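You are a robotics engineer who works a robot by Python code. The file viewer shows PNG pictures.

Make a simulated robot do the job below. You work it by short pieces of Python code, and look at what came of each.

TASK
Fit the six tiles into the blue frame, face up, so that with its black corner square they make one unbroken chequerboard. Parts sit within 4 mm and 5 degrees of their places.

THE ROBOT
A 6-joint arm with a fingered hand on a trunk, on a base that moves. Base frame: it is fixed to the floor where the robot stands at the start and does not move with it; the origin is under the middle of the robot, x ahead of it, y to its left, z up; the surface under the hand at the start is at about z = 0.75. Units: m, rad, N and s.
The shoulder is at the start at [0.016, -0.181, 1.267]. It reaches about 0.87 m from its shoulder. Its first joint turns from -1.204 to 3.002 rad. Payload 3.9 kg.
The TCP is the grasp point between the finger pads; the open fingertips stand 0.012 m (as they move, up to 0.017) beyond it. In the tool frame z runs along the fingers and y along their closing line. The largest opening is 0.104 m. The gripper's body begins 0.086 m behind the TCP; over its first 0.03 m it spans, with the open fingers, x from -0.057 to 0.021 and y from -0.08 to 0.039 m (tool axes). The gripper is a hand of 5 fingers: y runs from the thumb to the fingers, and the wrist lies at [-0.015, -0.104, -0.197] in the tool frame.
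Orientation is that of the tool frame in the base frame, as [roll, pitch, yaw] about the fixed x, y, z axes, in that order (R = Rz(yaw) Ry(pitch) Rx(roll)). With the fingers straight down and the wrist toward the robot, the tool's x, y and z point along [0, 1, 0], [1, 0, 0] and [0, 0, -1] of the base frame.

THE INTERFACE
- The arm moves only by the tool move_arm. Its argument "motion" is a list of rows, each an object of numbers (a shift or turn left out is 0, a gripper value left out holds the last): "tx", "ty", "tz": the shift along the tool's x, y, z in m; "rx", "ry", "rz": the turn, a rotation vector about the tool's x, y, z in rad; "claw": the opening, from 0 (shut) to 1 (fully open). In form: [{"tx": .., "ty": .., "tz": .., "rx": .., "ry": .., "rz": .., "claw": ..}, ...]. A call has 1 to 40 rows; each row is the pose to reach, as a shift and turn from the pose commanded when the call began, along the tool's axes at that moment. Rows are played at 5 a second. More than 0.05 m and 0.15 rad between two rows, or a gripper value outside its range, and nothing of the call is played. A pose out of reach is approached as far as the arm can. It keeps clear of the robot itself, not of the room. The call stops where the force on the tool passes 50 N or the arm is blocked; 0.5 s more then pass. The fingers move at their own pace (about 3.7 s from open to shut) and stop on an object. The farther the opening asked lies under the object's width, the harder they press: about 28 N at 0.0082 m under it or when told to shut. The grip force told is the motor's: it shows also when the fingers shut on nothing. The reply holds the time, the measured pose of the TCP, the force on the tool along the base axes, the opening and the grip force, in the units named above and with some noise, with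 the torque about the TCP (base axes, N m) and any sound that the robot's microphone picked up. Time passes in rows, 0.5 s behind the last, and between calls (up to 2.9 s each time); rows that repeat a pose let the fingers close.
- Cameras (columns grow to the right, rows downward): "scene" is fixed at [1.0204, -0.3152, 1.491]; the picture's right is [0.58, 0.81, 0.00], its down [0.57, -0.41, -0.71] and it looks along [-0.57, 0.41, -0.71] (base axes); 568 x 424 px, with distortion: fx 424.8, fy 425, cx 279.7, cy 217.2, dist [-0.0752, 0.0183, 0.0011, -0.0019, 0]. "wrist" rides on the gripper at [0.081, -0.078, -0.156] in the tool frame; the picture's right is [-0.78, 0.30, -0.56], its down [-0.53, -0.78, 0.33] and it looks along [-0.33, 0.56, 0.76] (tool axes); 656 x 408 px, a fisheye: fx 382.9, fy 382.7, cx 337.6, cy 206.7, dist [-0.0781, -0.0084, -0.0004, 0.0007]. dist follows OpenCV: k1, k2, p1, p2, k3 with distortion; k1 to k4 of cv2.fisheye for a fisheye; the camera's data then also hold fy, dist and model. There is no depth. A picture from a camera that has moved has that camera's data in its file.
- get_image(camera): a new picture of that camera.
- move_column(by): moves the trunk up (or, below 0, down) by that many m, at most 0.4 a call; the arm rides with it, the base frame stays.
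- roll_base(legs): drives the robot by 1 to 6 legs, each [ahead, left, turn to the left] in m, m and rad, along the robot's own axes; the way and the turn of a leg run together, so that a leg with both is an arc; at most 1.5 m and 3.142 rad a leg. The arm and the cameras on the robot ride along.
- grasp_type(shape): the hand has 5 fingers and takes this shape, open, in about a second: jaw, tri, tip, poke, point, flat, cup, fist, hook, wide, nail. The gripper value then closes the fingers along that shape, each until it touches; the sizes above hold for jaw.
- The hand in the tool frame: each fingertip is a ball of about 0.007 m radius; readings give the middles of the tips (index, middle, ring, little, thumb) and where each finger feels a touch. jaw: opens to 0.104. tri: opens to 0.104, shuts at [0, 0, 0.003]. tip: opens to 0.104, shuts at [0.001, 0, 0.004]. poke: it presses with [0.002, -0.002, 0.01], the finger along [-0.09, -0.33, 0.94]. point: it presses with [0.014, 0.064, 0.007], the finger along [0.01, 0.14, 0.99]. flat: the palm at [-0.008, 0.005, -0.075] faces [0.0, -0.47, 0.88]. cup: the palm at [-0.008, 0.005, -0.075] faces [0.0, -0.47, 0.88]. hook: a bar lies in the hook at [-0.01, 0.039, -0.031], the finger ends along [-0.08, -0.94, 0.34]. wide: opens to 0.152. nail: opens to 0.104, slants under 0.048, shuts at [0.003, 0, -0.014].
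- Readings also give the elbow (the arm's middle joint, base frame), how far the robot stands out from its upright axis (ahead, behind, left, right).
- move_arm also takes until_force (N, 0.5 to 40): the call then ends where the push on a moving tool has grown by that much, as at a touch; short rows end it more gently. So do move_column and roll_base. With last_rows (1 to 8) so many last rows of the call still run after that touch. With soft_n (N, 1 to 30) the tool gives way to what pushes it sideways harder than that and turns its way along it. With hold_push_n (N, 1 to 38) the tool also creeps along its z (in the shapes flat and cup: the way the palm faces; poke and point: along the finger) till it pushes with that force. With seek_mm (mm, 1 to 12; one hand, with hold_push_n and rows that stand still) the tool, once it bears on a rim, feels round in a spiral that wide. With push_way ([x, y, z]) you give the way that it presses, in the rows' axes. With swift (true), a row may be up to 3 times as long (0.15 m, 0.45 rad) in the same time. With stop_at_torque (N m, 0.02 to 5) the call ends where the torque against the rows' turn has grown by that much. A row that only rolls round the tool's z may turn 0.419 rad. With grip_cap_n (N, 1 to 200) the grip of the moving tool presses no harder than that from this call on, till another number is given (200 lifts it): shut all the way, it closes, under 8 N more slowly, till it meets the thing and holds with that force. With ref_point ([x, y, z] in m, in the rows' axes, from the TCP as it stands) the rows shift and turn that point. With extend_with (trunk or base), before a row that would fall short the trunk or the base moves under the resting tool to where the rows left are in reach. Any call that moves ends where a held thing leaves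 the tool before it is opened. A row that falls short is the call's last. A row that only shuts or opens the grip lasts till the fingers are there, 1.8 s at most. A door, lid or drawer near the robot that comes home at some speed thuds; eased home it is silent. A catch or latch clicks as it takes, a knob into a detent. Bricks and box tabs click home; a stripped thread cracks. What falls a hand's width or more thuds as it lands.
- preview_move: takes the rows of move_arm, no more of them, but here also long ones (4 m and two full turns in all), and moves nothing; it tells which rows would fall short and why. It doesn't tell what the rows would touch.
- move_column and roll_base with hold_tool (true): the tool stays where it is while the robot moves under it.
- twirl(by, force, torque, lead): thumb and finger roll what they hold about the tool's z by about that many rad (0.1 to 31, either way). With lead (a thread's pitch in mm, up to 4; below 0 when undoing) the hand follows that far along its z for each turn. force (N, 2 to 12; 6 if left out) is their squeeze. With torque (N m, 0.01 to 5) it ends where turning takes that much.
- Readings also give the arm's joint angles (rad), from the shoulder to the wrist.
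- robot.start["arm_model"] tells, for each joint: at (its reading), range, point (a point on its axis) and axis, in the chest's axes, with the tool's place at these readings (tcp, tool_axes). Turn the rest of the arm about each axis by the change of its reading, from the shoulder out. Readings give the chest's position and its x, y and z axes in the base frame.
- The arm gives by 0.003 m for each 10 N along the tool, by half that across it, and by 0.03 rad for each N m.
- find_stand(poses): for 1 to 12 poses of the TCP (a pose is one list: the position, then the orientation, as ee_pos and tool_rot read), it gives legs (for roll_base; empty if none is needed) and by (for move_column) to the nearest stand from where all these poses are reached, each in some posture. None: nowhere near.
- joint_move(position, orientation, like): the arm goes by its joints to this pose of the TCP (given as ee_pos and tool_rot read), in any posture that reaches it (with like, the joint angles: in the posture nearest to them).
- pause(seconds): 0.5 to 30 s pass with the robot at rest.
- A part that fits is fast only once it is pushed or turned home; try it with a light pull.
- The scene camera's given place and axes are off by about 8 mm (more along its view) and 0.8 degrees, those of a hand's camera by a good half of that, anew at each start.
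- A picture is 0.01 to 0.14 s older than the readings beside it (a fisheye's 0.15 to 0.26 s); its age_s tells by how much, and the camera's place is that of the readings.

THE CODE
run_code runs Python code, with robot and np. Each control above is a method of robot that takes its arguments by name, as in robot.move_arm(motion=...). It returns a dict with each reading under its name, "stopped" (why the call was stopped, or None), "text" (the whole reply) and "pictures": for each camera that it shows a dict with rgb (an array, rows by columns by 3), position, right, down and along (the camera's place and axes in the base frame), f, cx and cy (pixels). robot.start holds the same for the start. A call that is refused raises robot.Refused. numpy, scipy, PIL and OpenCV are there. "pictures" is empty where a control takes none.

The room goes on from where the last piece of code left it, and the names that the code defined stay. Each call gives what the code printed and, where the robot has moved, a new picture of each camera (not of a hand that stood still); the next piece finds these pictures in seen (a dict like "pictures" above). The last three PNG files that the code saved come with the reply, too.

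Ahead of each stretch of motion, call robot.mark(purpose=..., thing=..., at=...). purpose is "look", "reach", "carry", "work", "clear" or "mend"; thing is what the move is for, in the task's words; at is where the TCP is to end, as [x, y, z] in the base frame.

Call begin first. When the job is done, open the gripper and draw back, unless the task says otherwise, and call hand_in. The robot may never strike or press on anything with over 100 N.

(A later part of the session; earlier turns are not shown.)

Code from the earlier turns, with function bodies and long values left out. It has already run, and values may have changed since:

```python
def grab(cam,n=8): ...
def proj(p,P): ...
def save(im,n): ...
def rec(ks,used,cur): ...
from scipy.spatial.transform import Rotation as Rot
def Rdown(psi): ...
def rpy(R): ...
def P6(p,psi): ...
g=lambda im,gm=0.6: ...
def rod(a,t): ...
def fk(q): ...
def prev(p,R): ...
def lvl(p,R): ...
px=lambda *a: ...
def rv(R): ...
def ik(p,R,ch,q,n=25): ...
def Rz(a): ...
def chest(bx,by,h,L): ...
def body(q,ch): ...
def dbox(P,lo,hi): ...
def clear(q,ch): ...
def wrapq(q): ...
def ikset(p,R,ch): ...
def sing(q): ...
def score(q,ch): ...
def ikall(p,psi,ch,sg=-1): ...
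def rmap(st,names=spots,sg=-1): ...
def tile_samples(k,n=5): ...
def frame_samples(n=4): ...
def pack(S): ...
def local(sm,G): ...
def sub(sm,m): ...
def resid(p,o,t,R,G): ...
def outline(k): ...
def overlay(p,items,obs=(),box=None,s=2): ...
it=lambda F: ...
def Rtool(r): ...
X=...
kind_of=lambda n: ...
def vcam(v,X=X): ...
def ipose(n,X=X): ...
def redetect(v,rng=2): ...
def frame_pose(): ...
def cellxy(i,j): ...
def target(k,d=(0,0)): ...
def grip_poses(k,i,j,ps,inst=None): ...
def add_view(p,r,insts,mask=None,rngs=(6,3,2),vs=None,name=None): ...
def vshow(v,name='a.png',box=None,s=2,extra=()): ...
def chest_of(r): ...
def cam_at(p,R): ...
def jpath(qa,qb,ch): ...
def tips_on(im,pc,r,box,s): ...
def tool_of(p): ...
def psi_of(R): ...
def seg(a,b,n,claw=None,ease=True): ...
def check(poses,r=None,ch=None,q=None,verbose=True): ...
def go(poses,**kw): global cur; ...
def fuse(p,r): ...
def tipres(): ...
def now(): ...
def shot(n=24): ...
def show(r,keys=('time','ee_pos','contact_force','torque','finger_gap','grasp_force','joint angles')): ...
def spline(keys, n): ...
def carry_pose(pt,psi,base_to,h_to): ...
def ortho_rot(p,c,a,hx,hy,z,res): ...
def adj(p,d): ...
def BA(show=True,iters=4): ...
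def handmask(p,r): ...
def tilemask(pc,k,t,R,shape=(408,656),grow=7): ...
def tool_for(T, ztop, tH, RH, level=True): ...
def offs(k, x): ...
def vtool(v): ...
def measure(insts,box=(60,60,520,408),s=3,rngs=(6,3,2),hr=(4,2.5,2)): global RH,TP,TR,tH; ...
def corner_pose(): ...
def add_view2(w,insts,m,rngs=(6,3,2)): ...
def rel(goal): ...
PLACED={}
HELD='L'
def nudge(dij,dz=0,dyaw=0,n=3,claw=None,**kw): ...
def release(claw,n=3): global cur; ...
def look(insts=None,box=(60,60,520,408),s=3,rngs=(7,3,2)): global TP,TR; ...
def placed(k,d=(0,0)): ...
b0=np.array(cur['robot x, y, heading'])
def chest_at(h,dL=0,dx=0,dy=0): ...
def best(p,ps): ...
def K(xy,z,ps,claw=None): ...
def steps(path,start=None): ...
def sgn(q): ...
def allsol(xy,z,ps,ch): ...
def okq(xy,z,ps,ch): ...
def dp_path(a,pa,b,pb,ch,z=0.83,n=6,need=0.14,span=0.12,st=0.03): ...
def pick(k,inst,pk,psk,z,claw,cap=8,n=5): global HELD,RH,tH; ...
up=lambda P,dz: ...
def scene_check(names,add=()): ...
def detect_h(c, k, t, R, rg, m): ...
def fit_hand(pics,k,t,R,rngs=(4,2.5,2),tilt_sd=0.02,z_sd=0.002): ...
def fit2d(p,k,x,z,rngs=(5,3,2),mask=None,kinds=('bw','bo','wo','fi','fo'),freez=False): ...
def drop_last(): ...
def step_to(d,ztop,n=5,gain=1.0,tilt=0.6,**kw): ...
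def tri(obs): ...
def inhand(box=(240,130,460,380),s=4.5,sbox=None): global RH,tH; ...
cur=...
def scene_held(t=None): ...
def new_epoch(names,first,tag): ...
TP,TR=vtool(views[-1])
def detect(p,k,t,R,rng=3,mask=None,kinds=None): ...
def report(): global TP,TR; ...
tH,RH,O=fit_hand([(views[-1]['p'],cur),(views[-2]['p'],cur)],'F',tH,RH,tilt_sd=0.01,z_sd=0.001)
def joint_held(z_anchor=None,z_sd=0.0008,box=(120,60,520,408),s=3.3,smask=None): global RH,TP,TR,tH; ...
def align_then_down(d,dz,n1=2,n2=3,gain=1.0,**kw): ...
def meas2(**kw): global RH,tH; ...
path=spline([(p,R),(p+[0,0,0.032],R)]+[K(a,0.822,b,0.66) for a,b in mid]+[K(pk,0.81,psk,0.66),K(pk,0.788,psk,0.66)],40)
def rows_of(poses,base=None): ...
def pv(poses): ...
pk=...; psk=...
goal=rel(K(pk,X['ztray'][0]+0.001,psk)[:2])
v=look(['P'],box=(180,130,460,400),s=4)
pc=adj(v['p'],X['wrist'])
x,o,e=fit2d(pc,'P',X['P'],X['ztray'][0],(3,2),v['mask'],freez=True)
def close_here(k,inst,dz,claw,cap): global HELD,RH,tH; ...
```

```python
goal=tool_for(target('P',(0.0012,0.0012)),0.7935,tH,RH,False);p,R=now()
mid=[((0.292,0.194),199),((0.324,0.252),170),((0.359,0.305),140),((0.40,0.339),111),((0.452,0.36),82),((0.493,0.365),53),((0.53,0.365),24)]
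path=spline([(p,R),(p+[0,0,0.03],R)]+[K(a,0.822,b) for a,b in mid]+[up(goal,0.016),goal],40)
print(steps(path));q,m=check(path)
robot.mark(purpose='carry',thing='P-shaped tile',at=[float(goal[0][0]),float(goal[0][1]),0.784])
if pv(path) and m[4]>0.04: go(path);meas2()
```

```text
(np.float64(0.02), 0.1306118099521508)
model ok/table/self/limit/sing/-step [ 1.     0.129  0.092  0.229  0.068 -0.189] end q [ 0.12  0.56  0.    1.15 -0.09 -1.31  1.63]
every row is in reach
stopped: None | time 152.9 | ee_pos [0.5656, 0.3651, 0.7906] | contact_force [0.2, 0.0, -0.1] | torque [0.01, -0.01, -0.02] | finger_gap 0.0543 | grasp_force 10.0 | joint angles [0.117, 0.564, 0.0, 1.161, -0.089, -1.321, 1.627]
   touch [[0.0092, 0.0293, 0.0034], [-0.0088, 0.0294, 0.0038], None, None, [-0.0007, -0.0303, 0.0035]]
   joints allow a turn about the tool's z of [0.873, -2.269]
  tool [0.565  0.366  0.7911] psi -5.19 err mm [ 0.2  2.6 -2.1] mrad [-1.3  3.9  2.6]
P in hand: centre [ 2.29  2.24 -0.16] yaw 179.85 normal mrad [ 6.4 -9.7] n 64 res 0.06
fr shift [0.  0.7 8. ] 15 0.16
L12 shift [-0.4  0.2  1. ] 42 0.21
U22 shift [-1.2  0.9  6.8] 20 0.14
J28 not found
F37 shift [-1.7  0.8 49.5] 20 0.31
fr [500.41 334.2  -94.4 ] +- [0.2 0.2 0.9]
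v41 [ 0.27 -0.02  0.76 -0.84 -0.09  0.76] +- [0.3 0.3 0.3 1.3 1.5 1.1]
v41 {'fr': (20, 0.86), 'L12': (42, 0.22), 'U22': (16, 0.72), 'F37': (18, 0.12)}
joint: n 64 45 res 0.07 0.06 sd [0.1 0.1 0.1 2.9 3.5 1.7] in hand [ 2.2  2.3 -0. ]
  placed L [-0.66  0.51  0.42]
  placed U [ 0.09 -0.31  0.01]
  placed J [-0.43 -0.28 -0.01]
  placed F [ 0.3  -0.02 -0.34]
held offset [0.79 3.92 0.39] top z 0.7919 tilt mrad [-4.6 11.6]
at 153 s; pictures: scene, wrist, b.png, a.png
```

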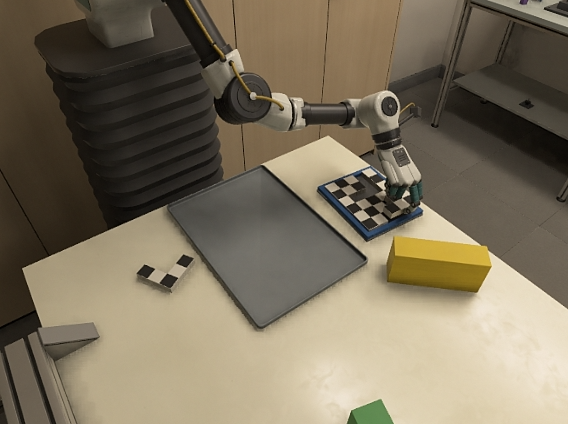

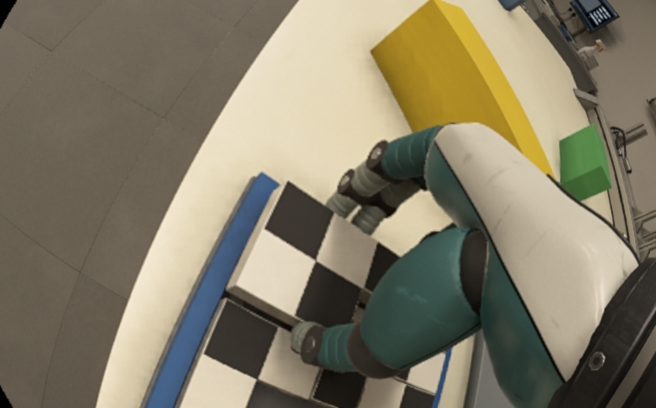

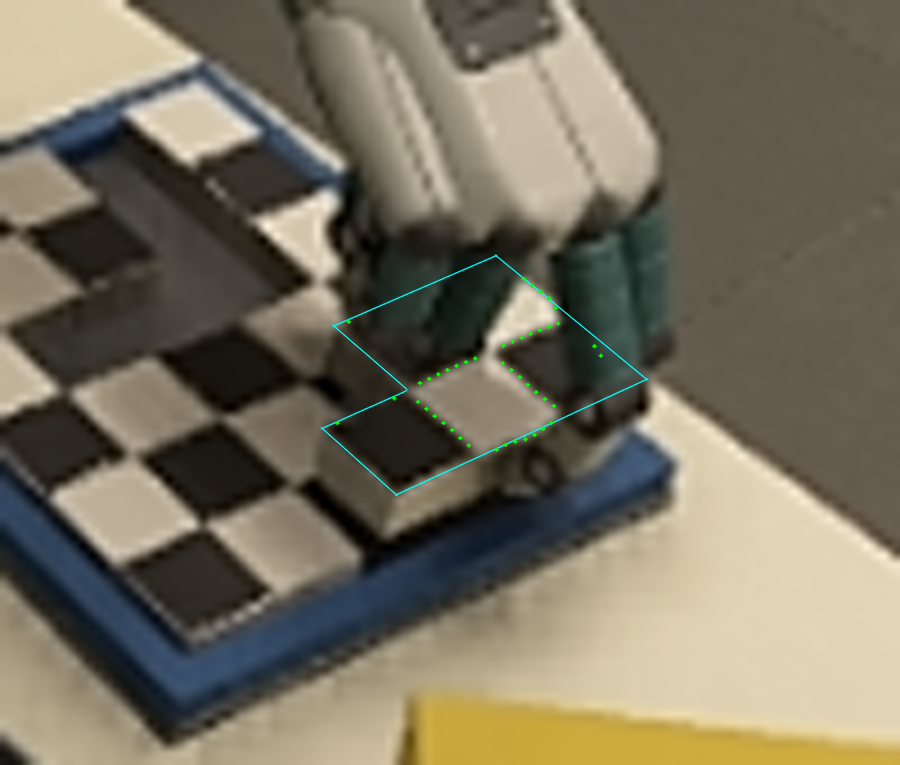

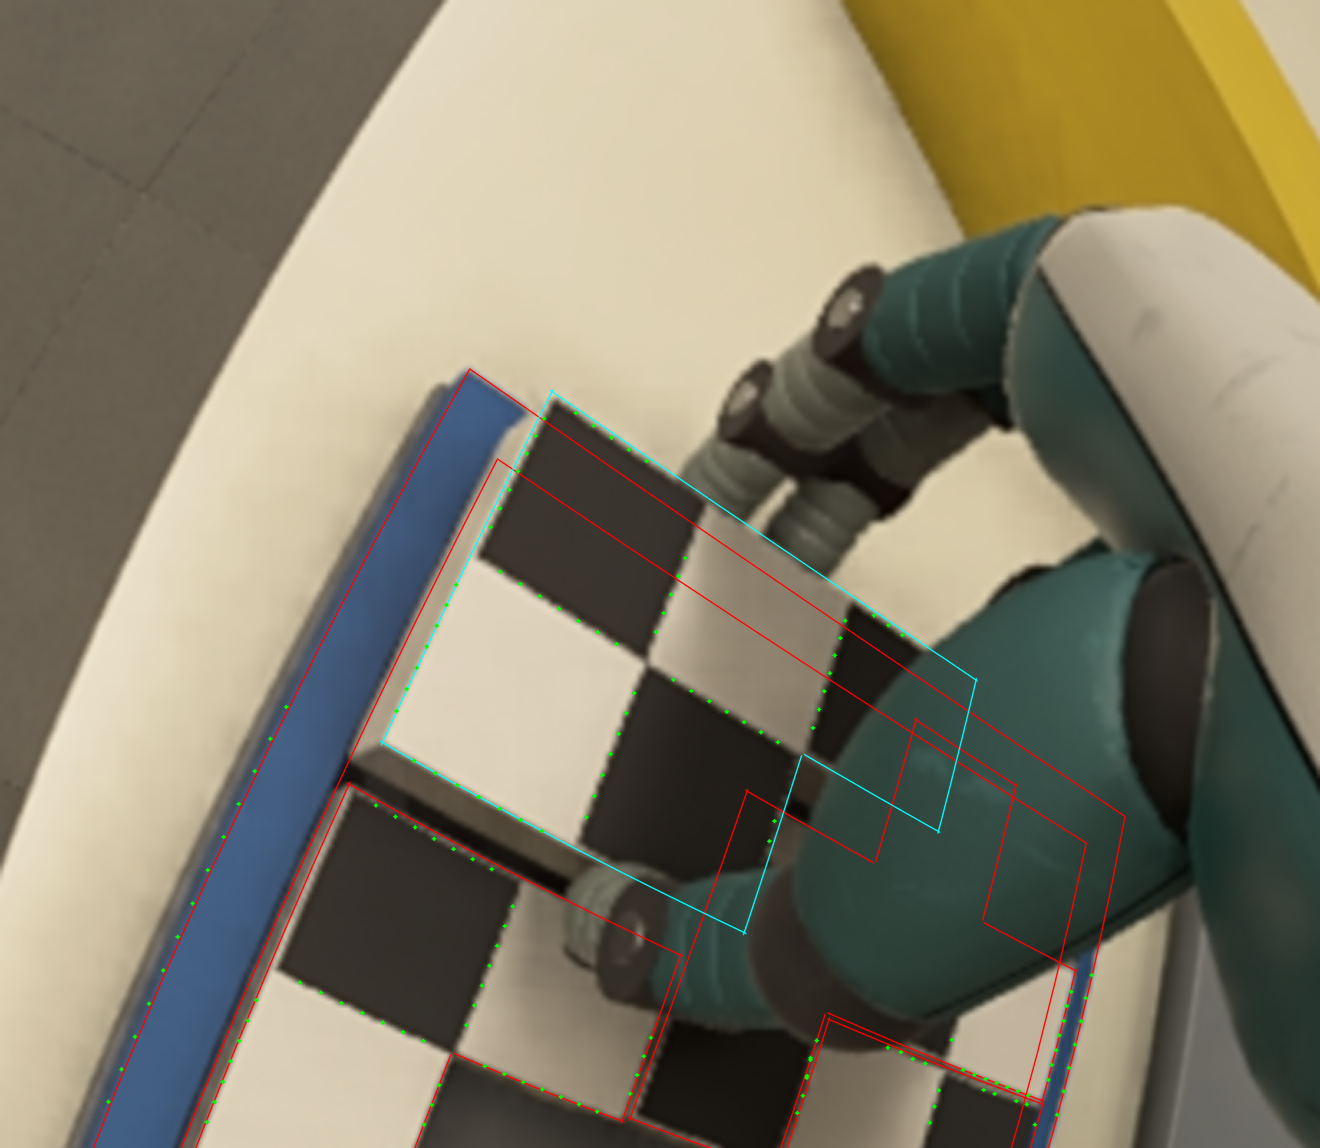

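```python
new_epoch([PLACED['U'],PLACED['J']],35,'a')
step_to((0.3,0.9),0.7853,6,until_force=3);meas2()
```

```text
step mm [-0.8 -2.9 -6.6] mrad [ 7.   2.7 -6.8]
stopped: None | time 154.6 | ee_pos [0.5644, 0.3613, 0.7852] | contact_force [-0.5, -0.3, -0.4] | torque [0.0, 0.01, 0.01] | finger_gap 0.0543 | grasp_force 10.2 | joint angles [0.103, 0.559, 0.0, 1.157, -0.094, -1.307, 1.649]
   touch [[0.0087, 0.0289, 0.0047], [-0.0089, 0.0293, 0.0034], None, None, [-0.0005, -0.0302, 0.0025]]
   joints allow a turn about the tool's z of [0.873, -2.269]
  tool [0.5635 0.3619 0.7852] psi -5.62 err mm [-0.7 -1.2  0.7] mrad [ 0.6 -5.2 -0.7]
P in hand: centre [ 2.31  2.26 -0.18] yaw 179.94 normal mrad [ 4.7 -9.5] n 65 res 0.07
fr not found
L12 shift [-1.1  0.4 -3.1] 41 0.06
U22 shift [ 0.3 -1.8 95.2] 17 0.52
J28 not found
F37 shift [-2.3  1.1 37.3] 19 0.24
fr [500.39 334.24 -94.09] +- [0.2 0.2 0.9]
v42 [ 1.02 -0.24  0.49 -0.52  0.04  0.18] +- [0.2 0.3 0.3 1.4 1.5 1.1]
v42 {'L12': (41, 0.11), 'U22': (12, 0.22), 'F37': (17, 0.19)}
joint: n 65 45 res 0.09 0.1 sd [0.1 0.1 0.1 2.9 3.6 1.7] in hand [2.2 2.4 0.1]
  placed L [-0.67  0.52  0.4 ]
  placed U [-0.59 -0.22  0.33]
  placed J [-0.39 -0.45  0.3 ]
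  placed F [ 0.22 -0.   -0.32]
held offset [ 0.62 -0.57 -0.2 ] top z 0.7856 tilt mrad [-8.4  2.6]
at 155 s; pictures: scene, wrist, b.png, a.png
```

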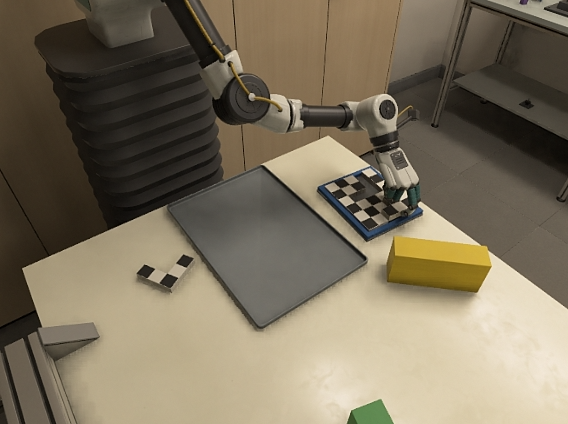

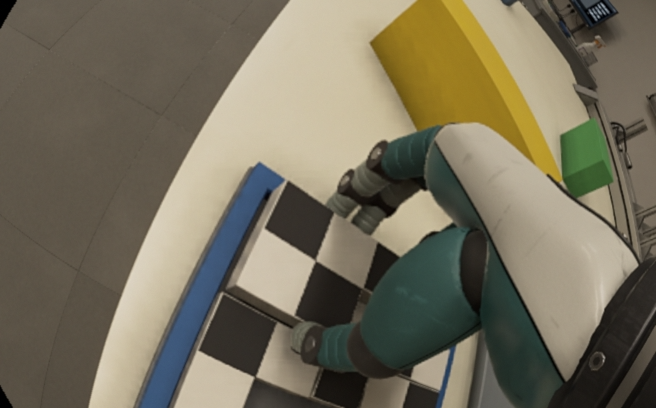

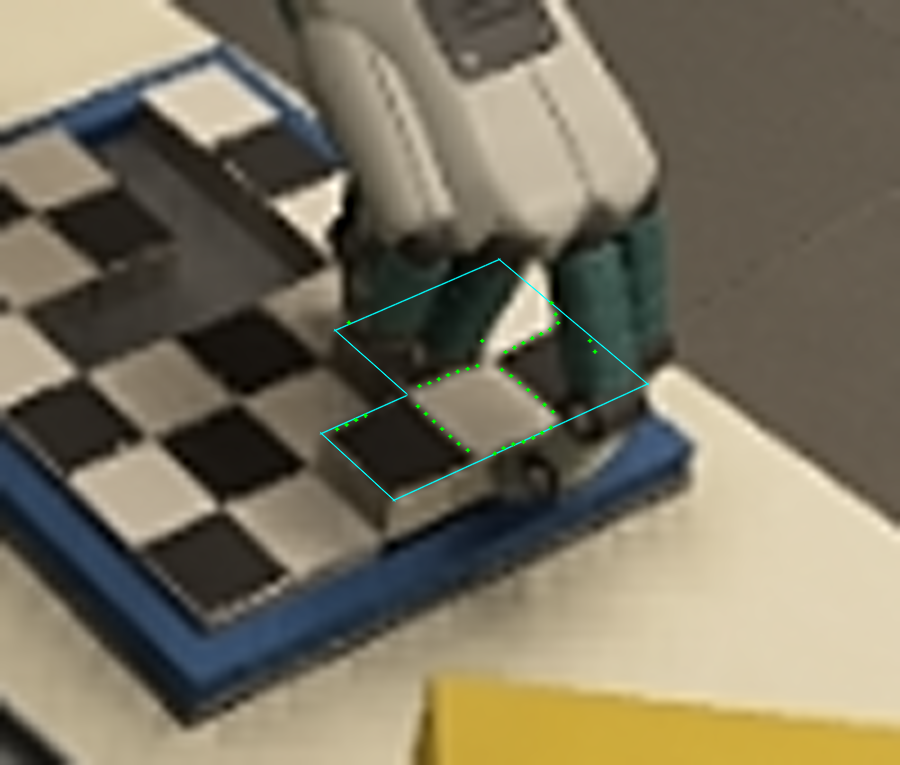

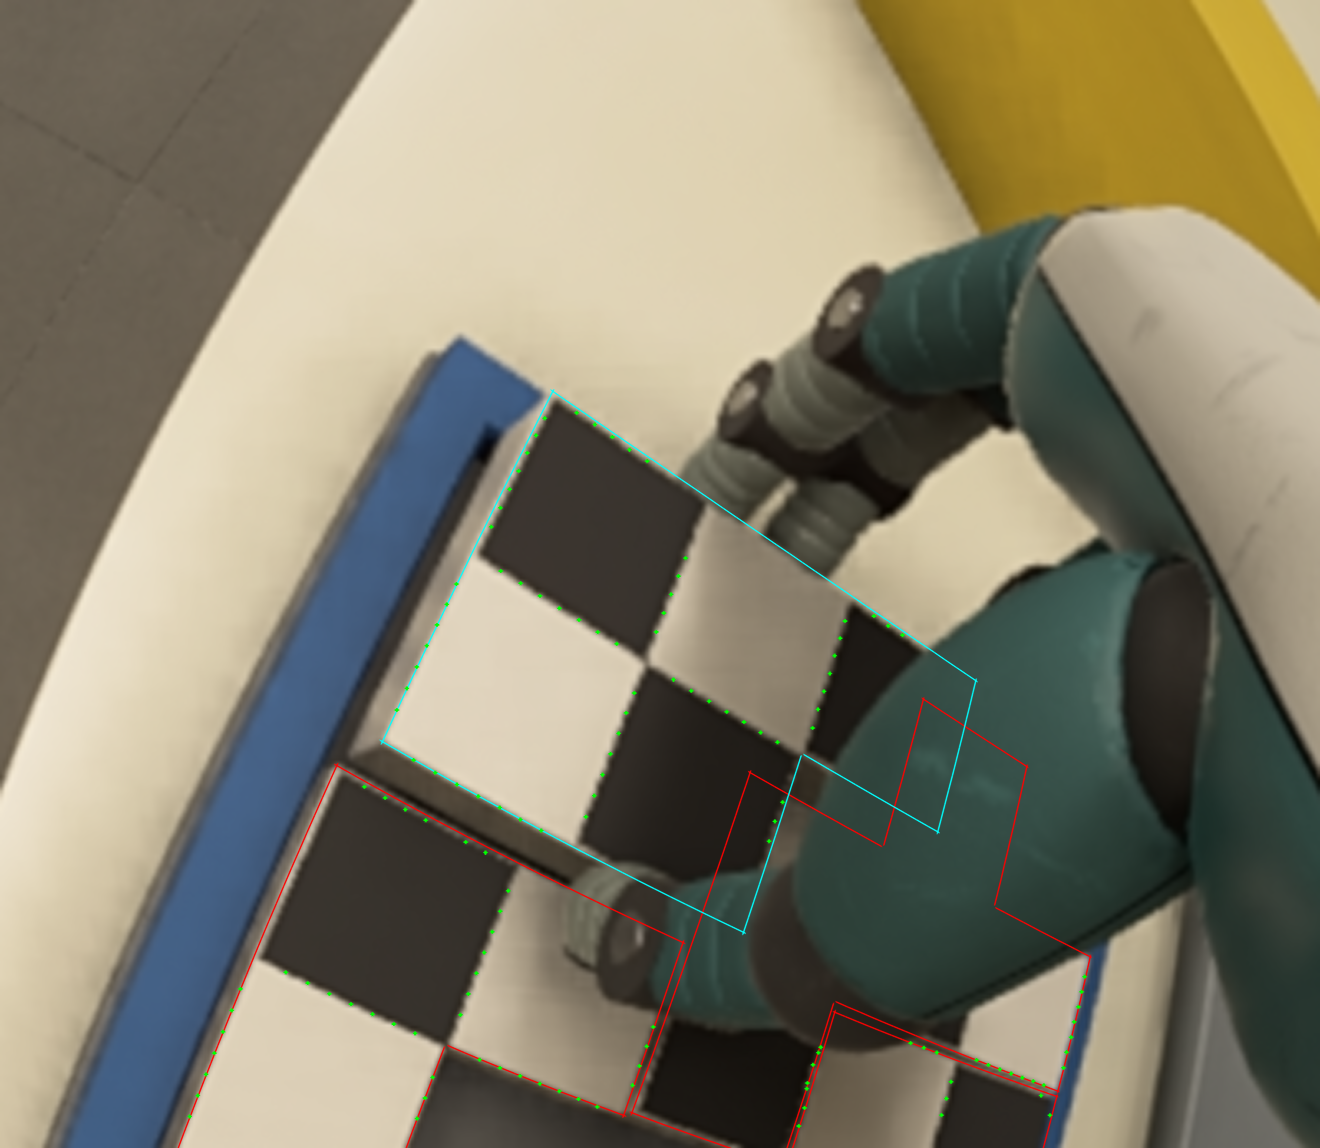

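```python
nudge((-0.7,0.2),-1.6,0,3,until_force=3);meas2()
```

```text
stopped: None | time 155.3 | ee_pos [0.5634, 0.3628, 0.7838] | contact_force [0.0, 0.6, -0.2] | torque [-0.02, 0.0, -0.01] | finger_gap 0.0543 | grasp_force 9.9 | joint angles [0.105, 0.559, 0.0, 1.154, -0.096, -1.304, 1.649]
   touch [[0.0091, 0.0294, 0.004], [-0.0087, 0.0289, 0.004], None, None, [0.0002, -0.0292, 0.0029]]
   joints allow a turn about the tool's z of [0.873, -2.269]
  tool [0.564  0.3623 0.7839] psi -5.67 err mm [1.2 0.1 0.3] mrad [-0.9 -0.5 -0.9]
P in hand: centre [ 2.28  2.3  -0.14] yaw 179.86 normal mrad [ 7.2 -9.4] n 65 res 0.05
fr not found
L12 shift [-0.5  1.1  0.9] 37 0.15
U22 shift [ 0.9 -1.  62.6] 18 0.4
J28 not found
F37 shift [-1.7  1.5 32.1] 19 0.27
fr [500.38 334.28 -93.96] +- [0.2 0.2 0.9]
v43 [ 0.47 -0.74  0.64 -0.05  0.13  0.85] +- [0.2 0.3 0.3 1.4 1.5 1.1]
v43 {'L12': (36, 0.11), 'U22': (13, 0.15), 'F37': (17, 0.11)}
joint: n 65 45 res 0.06 0.1 sd [0.1 0.1 0.1 2.9 3.5 1.6] in hand [ 2.2  2.3 -0.1]
  placed L [-0.67  0.52  0.4 ]
  placed U [-0.6  -0.22  0.28]
  placed J [-0.39 -0.46  0.3 ]
  placed F [ 0.19 -0.04 -0.32]
held offset [ 0.52 -0.66 -0.13] top z 0.7846 tilt mrad [-8.   3.4]
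at 155 s; pictures: scene, wrist, b.png, a.png
```

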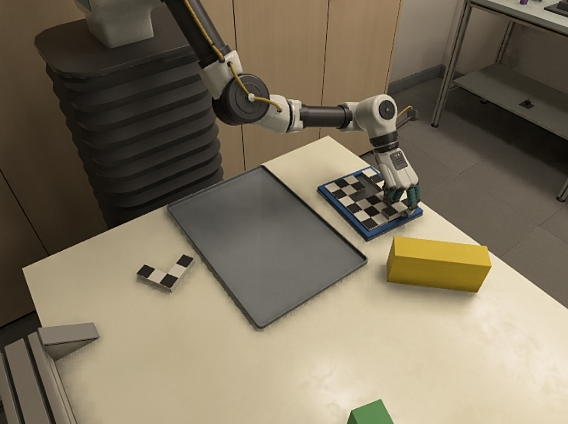

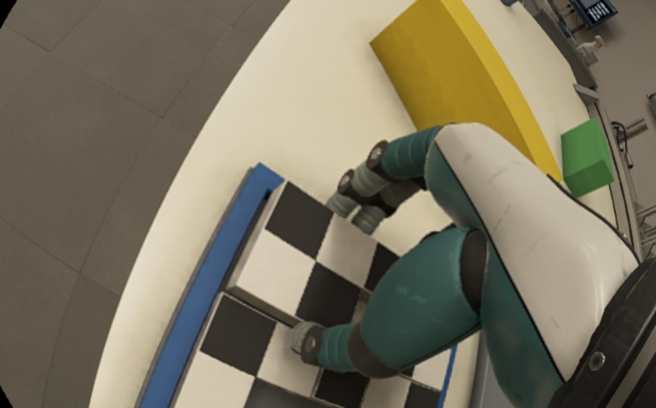

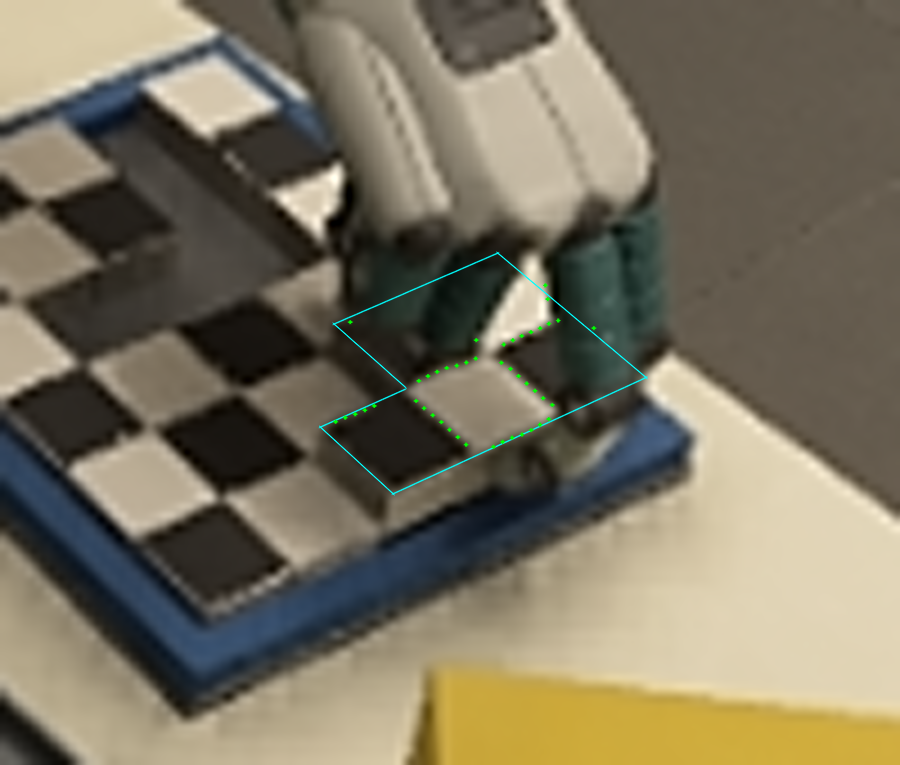

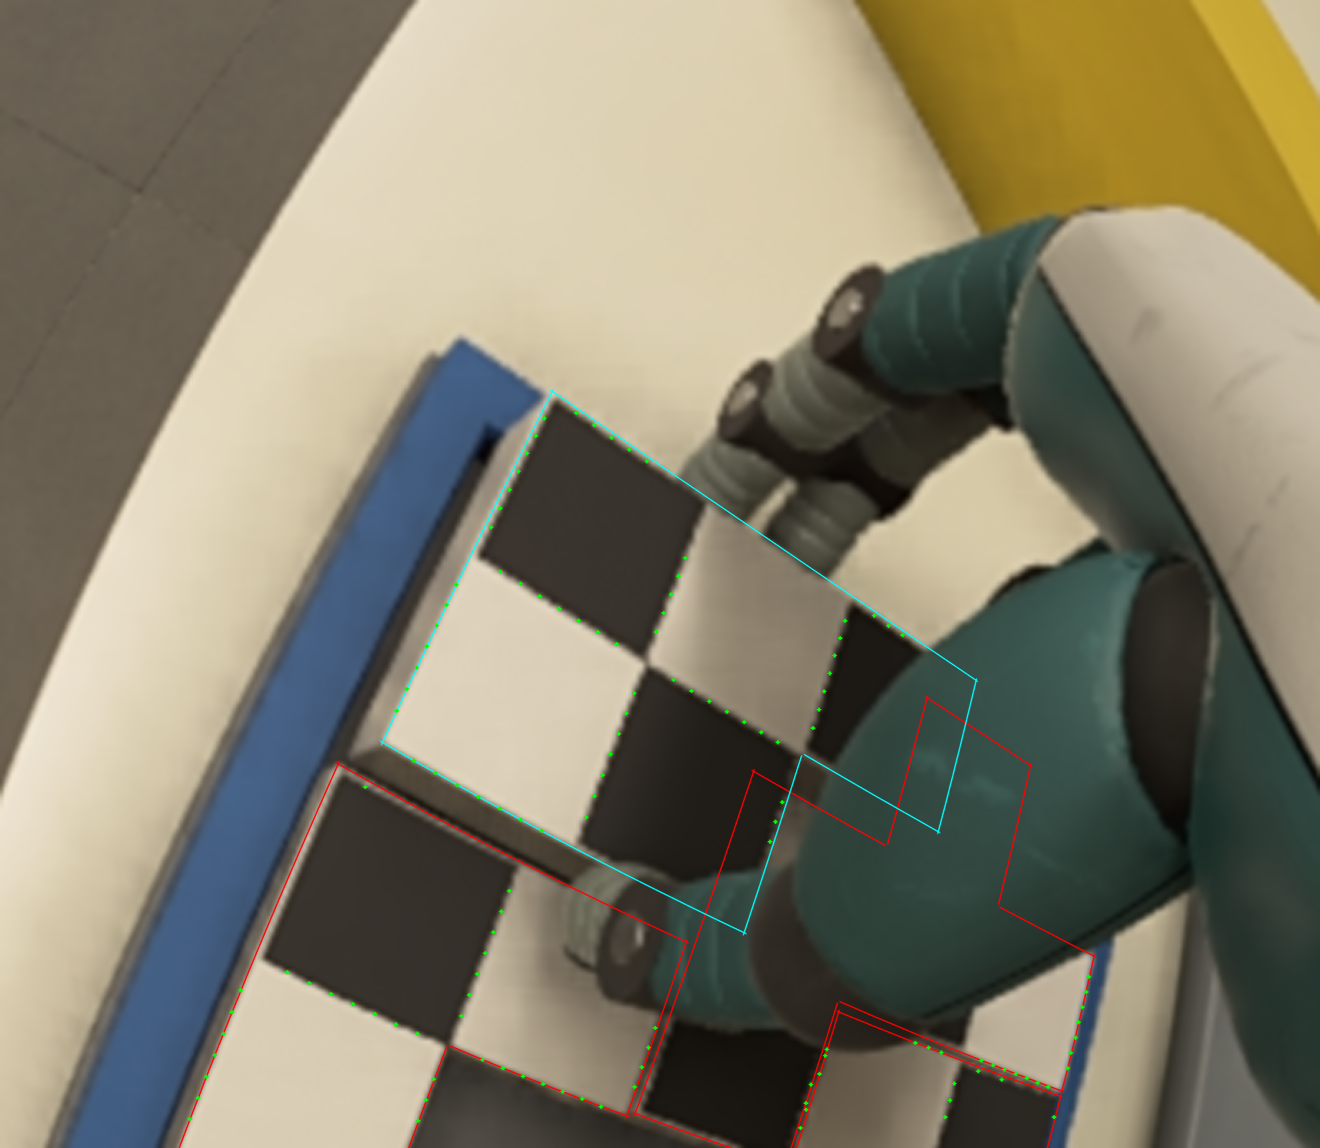

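```python
nudge((-0.8,0.2),0,0,2);meas2(s=2.2)
```

```text
stopped: None | time 156.0 | ee_pos [0.5623, 0.3614, 0.7836] | contact_force [0.8, -0.1, 0.6] | torque [-0.01, 0.04, 0.0] | finger_gap 0.0543 | grasp_force 9.9 | joint angles [0.106, 0.553, 0.0, 1.15, -0.099, -1.304, 1.649]
   touch [[0.0095, 0.0295, 0.0038], [-0.0093, 0.0302, 0.0034], None, None, [-0.0006, -0.03, 0.004]]
   joints allow a turn about the tool's z of [0.873, -2.269]
  tool [0.5628 0.3616 0.7835] psi -5.63 err mm [-0.4 -0.9 -0.4] mrad [-0.1  0.9  0.8]
P in hand: centre [ 2.2   2.36 -0.27] yaw 179.93 normal mrad [  5.7 -10.4] n 58 res 0.09
fr not found
L12 shift [ 0.1 -1.  -1.5] 34 0.07
U22 shift [  1.9  -0.8 -12.6] 18 0.12
J28 not found
F37 shift [-1.4 -1.  40.9] 18 0.29
fr [500.37 334.25 -94.  ] +- [0.2 0.2 0.9]
v44 [-0.02  0.95 -0.02  0.02  0.02  0.63] +- [0.2 0.3 0.3 1.4 1.5 1. ]
v44 {'L12': (34, 0.06), 'U22': (16, 0.13), 'F37': (15, 0.13)}
joint: n 58 47 res 0.1 0.09 sd [0.1 0.1 0.1 3.3 5.1 1.9] in hand [ 2.2  2.4 -0.2]
  placed L [-0.67  0.52  0.4 ]
  placed U [-0.6  -0.22  0.24]
  placed J [-0.39 -0.46  0.3 ]
  placed F [ 0.17 -0.02 -0.36]
held offset [-1.18  0.14 -0.17] top z 0.7837 tilt mrad [-6.3  2.3]
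at 156 s; pictures: scene, wrist, b.png, a.png
```

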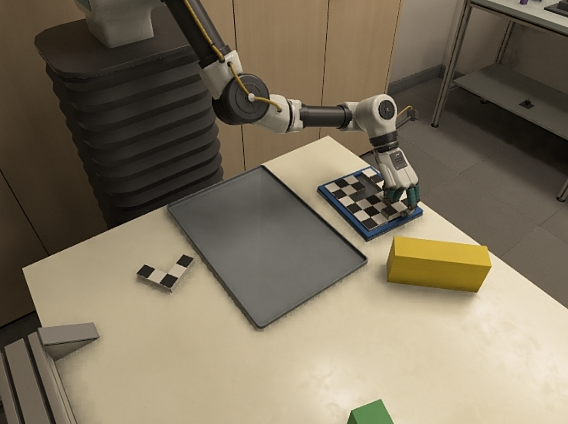

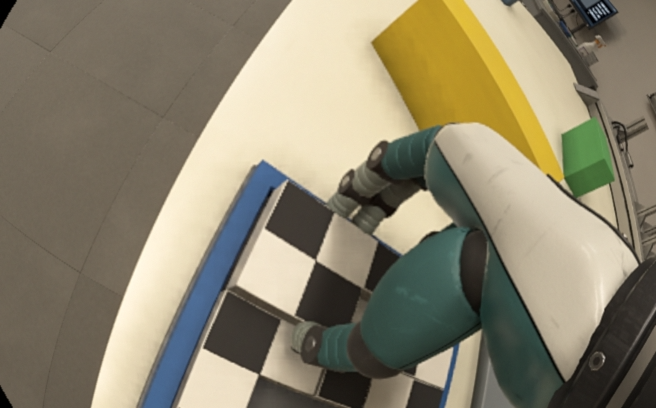

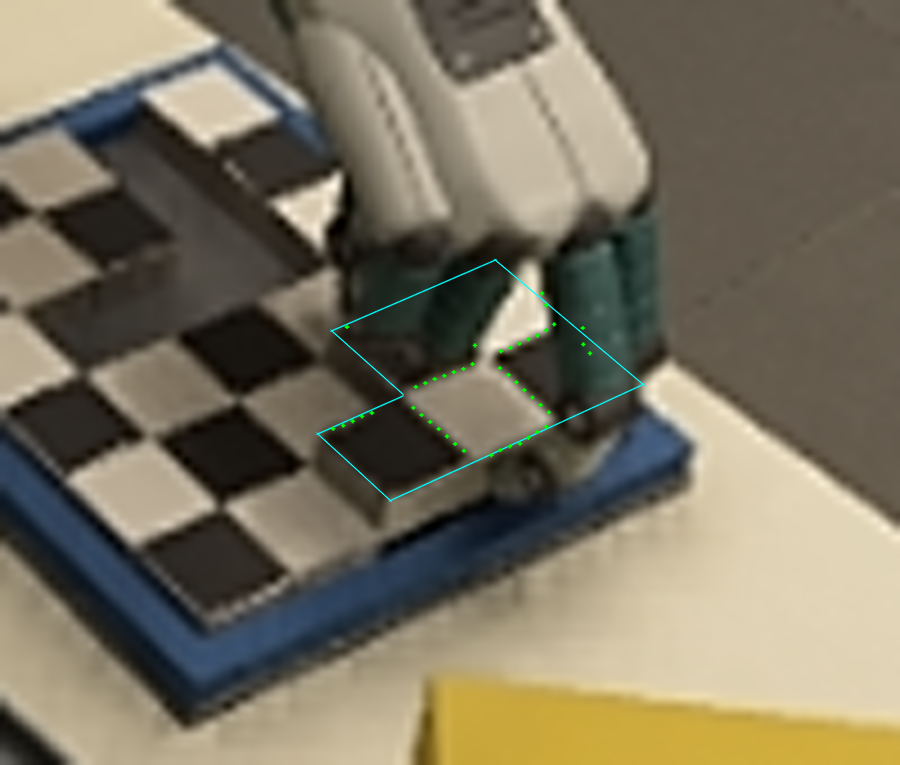

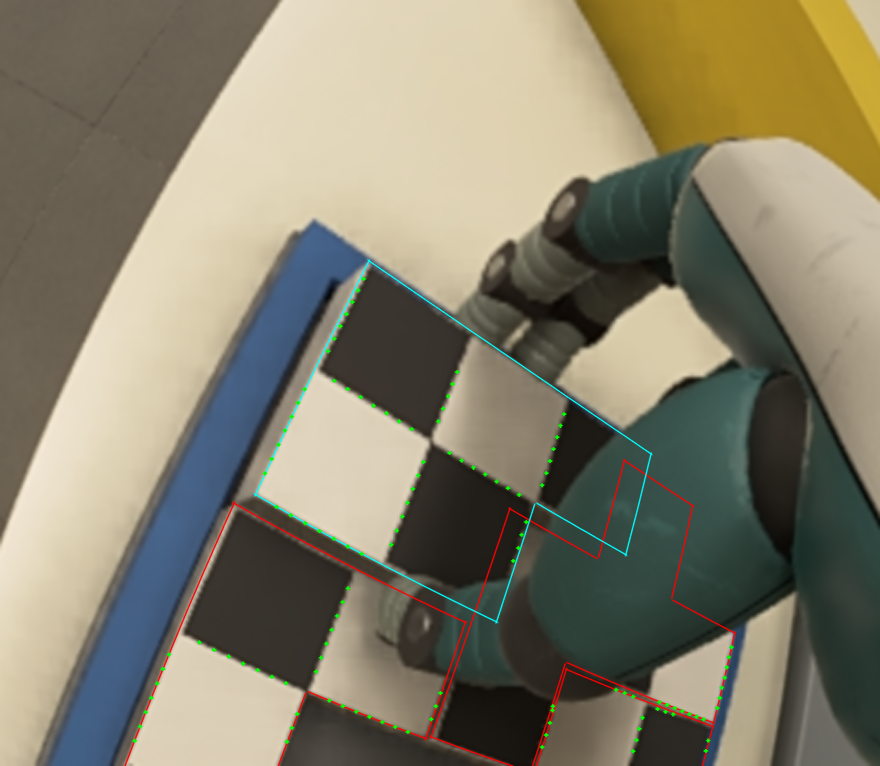

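```python
import inspect
robot.mark(purpose='clear',thing='P-shaped tile',at=[0.562,0.361,0.784])
cur=robot.move_arm(motion=[{'claw':0.63,'tz':-0.0004},{'claw':0.63,'tz':-0.0008}]);show(cur);print(cur['fingertips'])
placed('P');v=look(box=(120,60,520,408),s=3)
c=adj(grab('scene',8),X['scene']);u=proj(c,np.array([0.5,0.334,0.77])).astype(int)
save(overlay(c,[],[],(u[0]-80,u[1]-60,u[0]+80,u[1]+60),6),'b.png')
```

```text
stopped: None | time 157.7 | ee_pos [0.5633, 0.3619, 0.7856] | contact_force [-0.9, 0.0, -0.4] | torque [0.0, -0.02, 0.02] | finger_gap 0.0671 | grasp_force 0.1 | joint angles [0.103, 0.557, 0.0, 1.157, -0.098, -1.307, 1.651]
   joints allow a turn about the tool's z of [0.873, -2.269]
[[0.0089, 0.04, 0.0036], [-0.0083, 0.0399, 0.0036], [-0.0253, -0.0065, -0.0576], [-0.0367, -0.0086, -0.0641], [0.0006, -0.0403, 0.0034]]
fr shift [-0.2  0.   0.5] 16 0.06
L12 shift [-0.3 -0.1 -4.3] 41 0.14
U22 shift [  0.    1.4 -50.4] 17 0.2
J28 not found
F37 shift [-3.5 -0.1 39.8] 22 0.39
P45 shift [-1.4 -0.7  7.4] 67 0.16
fr [500.36 334.26 -93.97] +- [0.2 0.2 0.9]
v45 [ 0.37 -0.14 -0.33  0.23 -0.46  0.03] +- [0.2 0.2 0.2 1.2 1.4 1. ]
v45 {'fr': (16, 0.11), 'L12': (41, 0.11), 'U22': (18, 0.29), 'F37': (14, 0.29), 'P45': (68, 0.16)}
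  placed L [-0.66  0.49  0.39]
  placed U [-0.6  -0.2   0.17]
  placed J [-0.37 -0.47  0.3 ]
  placed F [ 0.19 -0.02 -0.4 ]
  placed P [-1.18 -0.9   0.4 ]
at 158 s; pictures: scene, wrist, a.png, b.png
```

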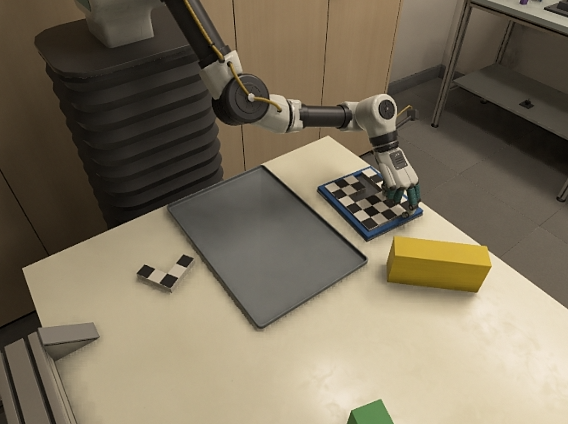

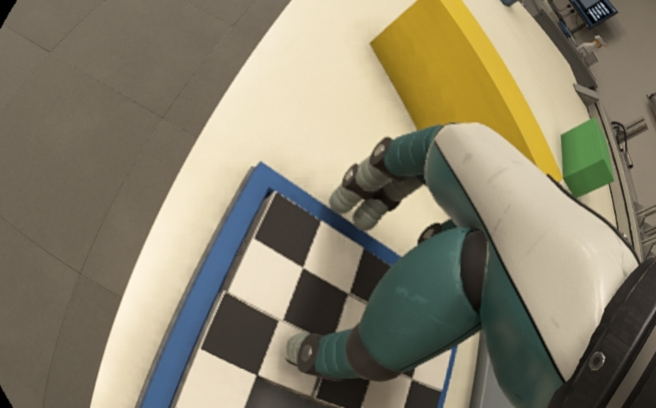

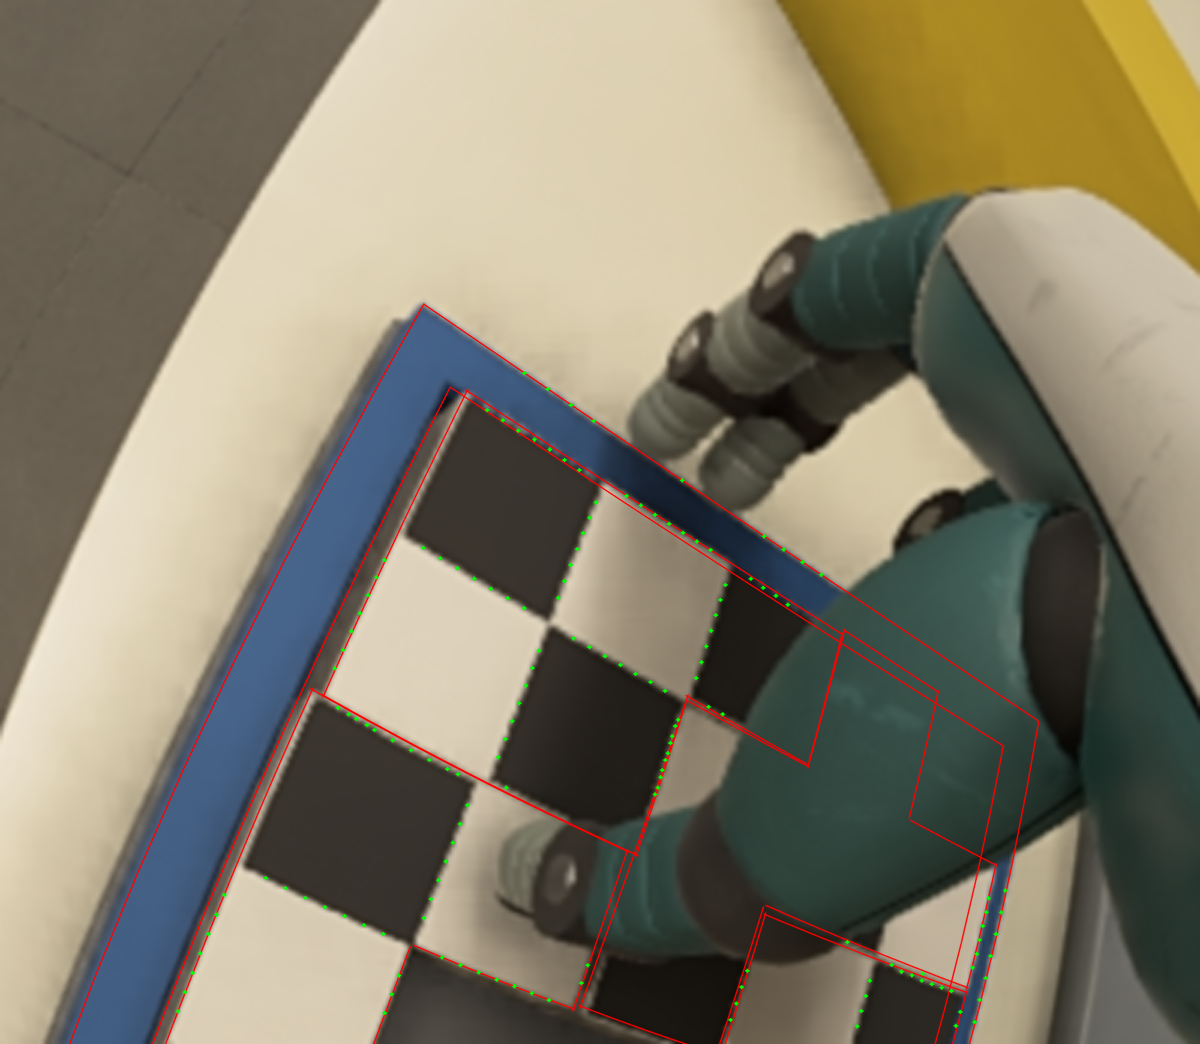

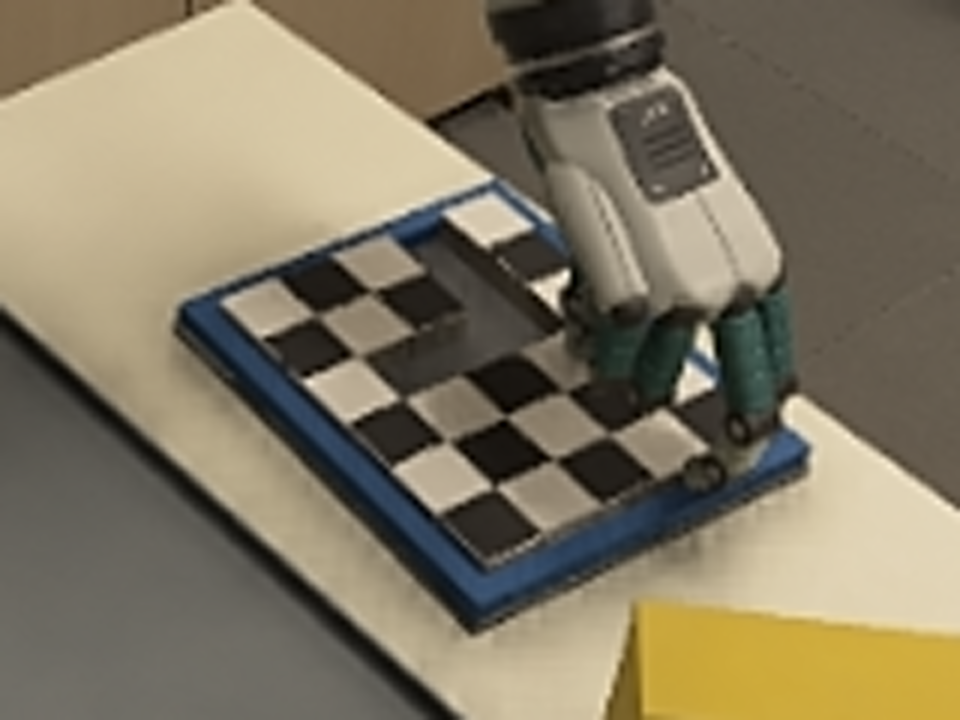

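```python
c=scene_check(['V'])
pk,psk,plc,psp=grip_poses('V',1.0,3,90);print(pk,psk,plc,psp)
print(b0,cur['robot x, y, heading'],chest_of(cur)[0],chest_at(91.27,0.01)[0])
for h in range(10,55,5):
    ch=chest_at(h,0.01);print('pick',h,[(round(okq(pk,z,psk,ch)[0],3)) for z in (0.767,0.81,0.87)],okq(pk,0.767,psk,ch)[1])
for h in range(50,100,5):
    ch=chest_at(h,0.01);print('place',h,[(round(okq(plc,z,psp,ch)[0],3)) for z in (0.784,0.81,0.87)],okq(plc,0.784,psp,ch)[1])
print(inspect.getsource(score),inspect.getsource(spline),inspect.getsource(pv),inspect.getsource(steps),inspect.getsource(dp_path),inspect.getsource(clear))
```

```text
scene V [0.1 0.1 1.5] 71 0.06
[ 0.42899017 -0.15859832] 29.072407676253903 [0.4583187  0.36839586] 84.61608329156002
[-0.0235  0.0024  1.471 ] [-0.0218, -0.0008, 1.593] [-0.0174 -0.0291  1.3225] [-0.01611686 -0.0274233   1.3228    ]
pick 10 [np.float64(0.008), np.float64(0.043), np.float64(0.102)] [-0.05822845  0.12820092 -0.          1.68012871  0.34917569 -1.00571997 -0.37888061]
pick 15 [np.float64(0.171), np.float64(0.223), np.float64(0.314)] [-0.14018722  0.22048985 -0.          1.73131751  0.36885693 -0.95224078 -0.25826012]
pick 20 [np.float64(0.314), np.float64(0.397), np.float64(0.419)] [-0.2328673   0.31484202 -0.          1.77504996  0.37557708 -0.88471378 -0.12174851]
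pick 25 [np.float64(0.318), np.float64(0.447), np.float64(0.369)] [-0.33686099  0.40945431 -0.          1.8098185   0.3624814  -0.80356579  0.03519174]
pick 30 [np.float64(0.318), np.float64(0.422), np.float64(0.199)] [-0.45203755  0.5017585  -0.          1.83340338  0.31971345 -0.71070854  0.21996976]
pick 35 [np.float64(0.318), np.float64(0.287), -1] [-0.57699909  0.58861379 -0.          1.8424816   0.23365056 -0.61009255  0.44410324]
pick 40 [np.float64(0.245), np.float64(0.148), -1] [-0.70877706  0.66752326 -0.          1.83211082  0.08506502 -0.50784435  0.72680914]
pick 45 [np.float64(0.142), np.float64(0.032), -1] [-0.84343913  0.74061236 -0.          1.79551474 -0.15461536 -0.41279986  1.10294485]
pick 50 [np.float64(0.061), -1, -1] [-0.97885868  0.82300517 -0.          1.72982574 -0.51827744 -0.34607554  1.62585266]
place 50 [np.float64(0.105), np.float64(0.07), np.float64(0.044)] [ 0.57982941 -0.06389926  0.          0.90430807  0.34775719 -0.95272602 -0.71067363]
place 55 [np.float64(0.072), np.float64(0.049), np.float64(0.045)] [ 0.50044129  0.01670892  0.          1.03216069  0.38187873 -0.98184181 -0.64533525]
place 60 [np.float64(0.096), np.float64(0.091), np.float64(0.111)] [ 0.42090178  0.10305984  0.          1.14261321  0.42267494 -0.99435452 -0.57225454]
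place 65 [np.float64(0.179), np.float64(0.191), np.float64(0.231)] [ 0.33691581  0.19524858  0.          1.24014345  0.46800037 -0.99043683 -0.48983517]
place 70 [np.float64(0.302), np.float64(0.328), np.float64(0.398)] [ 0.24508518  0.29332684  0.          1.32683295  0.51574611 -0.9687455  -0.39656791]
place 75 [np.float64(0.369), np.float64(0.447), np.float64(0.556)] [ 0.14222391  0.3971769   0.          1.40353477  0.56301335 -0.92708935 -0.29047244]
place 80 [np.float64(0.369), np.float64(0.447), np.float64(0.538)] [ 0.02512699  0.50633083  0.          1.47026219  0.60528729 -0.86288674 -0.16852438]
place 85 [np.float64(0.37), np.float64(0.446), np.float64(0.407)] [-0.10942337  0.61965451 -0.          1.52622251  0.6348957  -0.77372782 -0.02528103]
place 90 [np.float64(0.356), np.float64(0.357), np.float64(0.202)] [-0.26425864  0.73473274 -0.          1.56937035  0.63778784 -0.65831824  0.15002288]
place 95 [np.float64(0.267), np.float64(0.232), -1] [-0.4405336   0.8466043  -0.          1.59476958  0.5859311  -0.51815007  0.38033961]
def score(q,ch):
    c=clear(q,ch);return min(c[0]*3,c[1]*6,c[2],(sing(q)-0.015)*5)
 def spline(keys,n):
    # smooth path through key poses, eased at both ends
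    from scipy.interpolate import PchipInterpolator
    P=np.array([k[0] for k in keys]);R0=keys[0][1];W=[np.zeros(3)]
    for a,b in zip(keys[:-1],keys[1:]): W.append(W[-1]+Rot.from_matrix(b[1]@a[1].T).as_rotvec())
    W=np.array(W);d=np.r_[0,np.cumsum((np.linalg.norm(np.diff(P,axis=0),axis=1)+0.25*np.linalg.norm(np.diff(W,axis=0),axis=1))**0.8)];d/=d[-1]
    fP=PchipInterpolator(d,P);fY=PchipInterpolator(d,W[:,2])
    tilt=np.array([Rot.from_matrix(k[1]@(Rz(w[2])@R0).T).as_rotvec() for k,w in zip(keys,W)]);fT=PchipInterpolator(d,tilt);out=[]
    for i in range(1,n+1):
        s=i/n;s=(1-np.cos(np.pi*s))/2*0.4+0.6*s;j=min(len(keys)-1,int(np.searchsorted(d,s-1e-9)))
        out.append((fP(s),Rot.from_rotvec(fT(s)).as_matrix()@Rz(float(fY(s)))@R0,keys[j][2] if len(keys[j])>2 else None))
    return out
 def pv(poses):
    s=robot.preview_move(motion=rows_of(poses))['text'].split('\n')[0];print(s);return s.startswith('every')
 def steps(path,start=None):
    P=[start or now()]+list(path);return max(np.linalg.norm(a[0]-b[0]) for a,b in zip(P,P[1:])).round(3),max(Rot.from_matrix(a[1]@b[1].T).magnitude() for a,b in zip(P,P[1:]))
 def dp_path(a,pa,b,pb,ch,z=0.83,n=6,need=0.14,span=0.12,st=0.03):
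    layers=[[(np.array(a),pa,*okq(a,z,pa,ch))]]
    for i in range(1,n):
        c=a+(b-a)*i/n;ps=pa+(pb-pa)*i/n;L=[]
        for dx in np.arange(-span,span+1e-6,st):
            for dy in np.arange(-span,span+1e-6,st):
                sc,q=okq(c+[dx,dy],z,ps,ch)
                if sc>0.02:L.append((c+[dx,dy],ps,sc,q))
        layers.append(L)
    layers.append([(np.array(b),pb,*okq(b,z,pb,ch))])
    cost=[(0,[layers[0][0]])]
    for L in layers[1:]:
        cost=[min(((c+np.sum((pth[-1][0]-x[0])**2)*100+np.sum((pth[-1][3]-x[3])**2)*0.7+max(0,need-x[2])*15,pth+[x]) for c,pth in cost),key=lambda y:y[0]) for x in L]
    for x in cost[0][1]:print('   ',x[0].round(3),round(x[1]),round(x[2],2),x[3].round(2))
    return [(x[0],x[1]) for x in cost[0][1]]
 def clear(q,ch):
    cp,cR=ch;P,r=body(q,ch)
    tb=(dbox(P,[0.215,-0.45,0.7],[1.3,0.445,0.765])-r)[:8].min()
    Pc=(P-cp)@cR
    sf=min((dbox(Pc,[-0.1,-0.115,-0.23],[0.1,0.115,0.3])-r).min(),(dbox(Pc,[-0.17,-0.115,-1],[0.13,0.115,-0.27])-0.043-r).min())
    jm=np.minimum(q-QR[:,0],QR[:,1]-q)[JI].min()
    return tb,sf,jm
at 158 s; pictures: none, as the robot has not moved
```

```python
hV=np.radians(22);bxy=np.array(cur['robot x, y, heading'][:2])
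gp=carry_pose(np.r_[pk,0.85],psk,bxy,hV);print(gp[0],psi_of(gp[1]))
p0=now()
for mid in [((0.43,0.365),45),((0.43,0.39),45),((0.43,0.34),45)]:
    path=spline([p0,(*up(p0,0.035)[:2],0.63),K(mid[0],0.85,mid[1],0.44),(*gp,0.44)],20)
    print(steps(path));q,m=check(path);pv(path)
```

```text
[0.28533214 0.36496213 0.85      ] 98.34458444059405
(np.float64(0.023), 0.1545035447324255)
model ok/table/self/limit/sing/-step [ 1.     0.143  0.092  0.453  0.103 -0.115] end q [-0.33  0.49  0.    2.06  0.39 -1.03  0.12]
every row is in reach
(np.float64(0.024), 0.15433825391255135)
model ok/table/self/limit/sing/-step [ 1.     0.143  0.092  0.453  0.103 -0.115] end q [-0.33  0.49  0.    2.06  0.39 -1.03  0.12]
every row is in reach
(np.float64(0.024), 0.15446606792874515)
model ok/table/self/limit/sing/-step [ 1.     0.143  0.092  0.453  0.099 -0.129] end q [-0.33  0.49  0.    2.06  0.39 -1.03  0.12]
every row is in reach
at 158 s; pictures: scene, wrist
```

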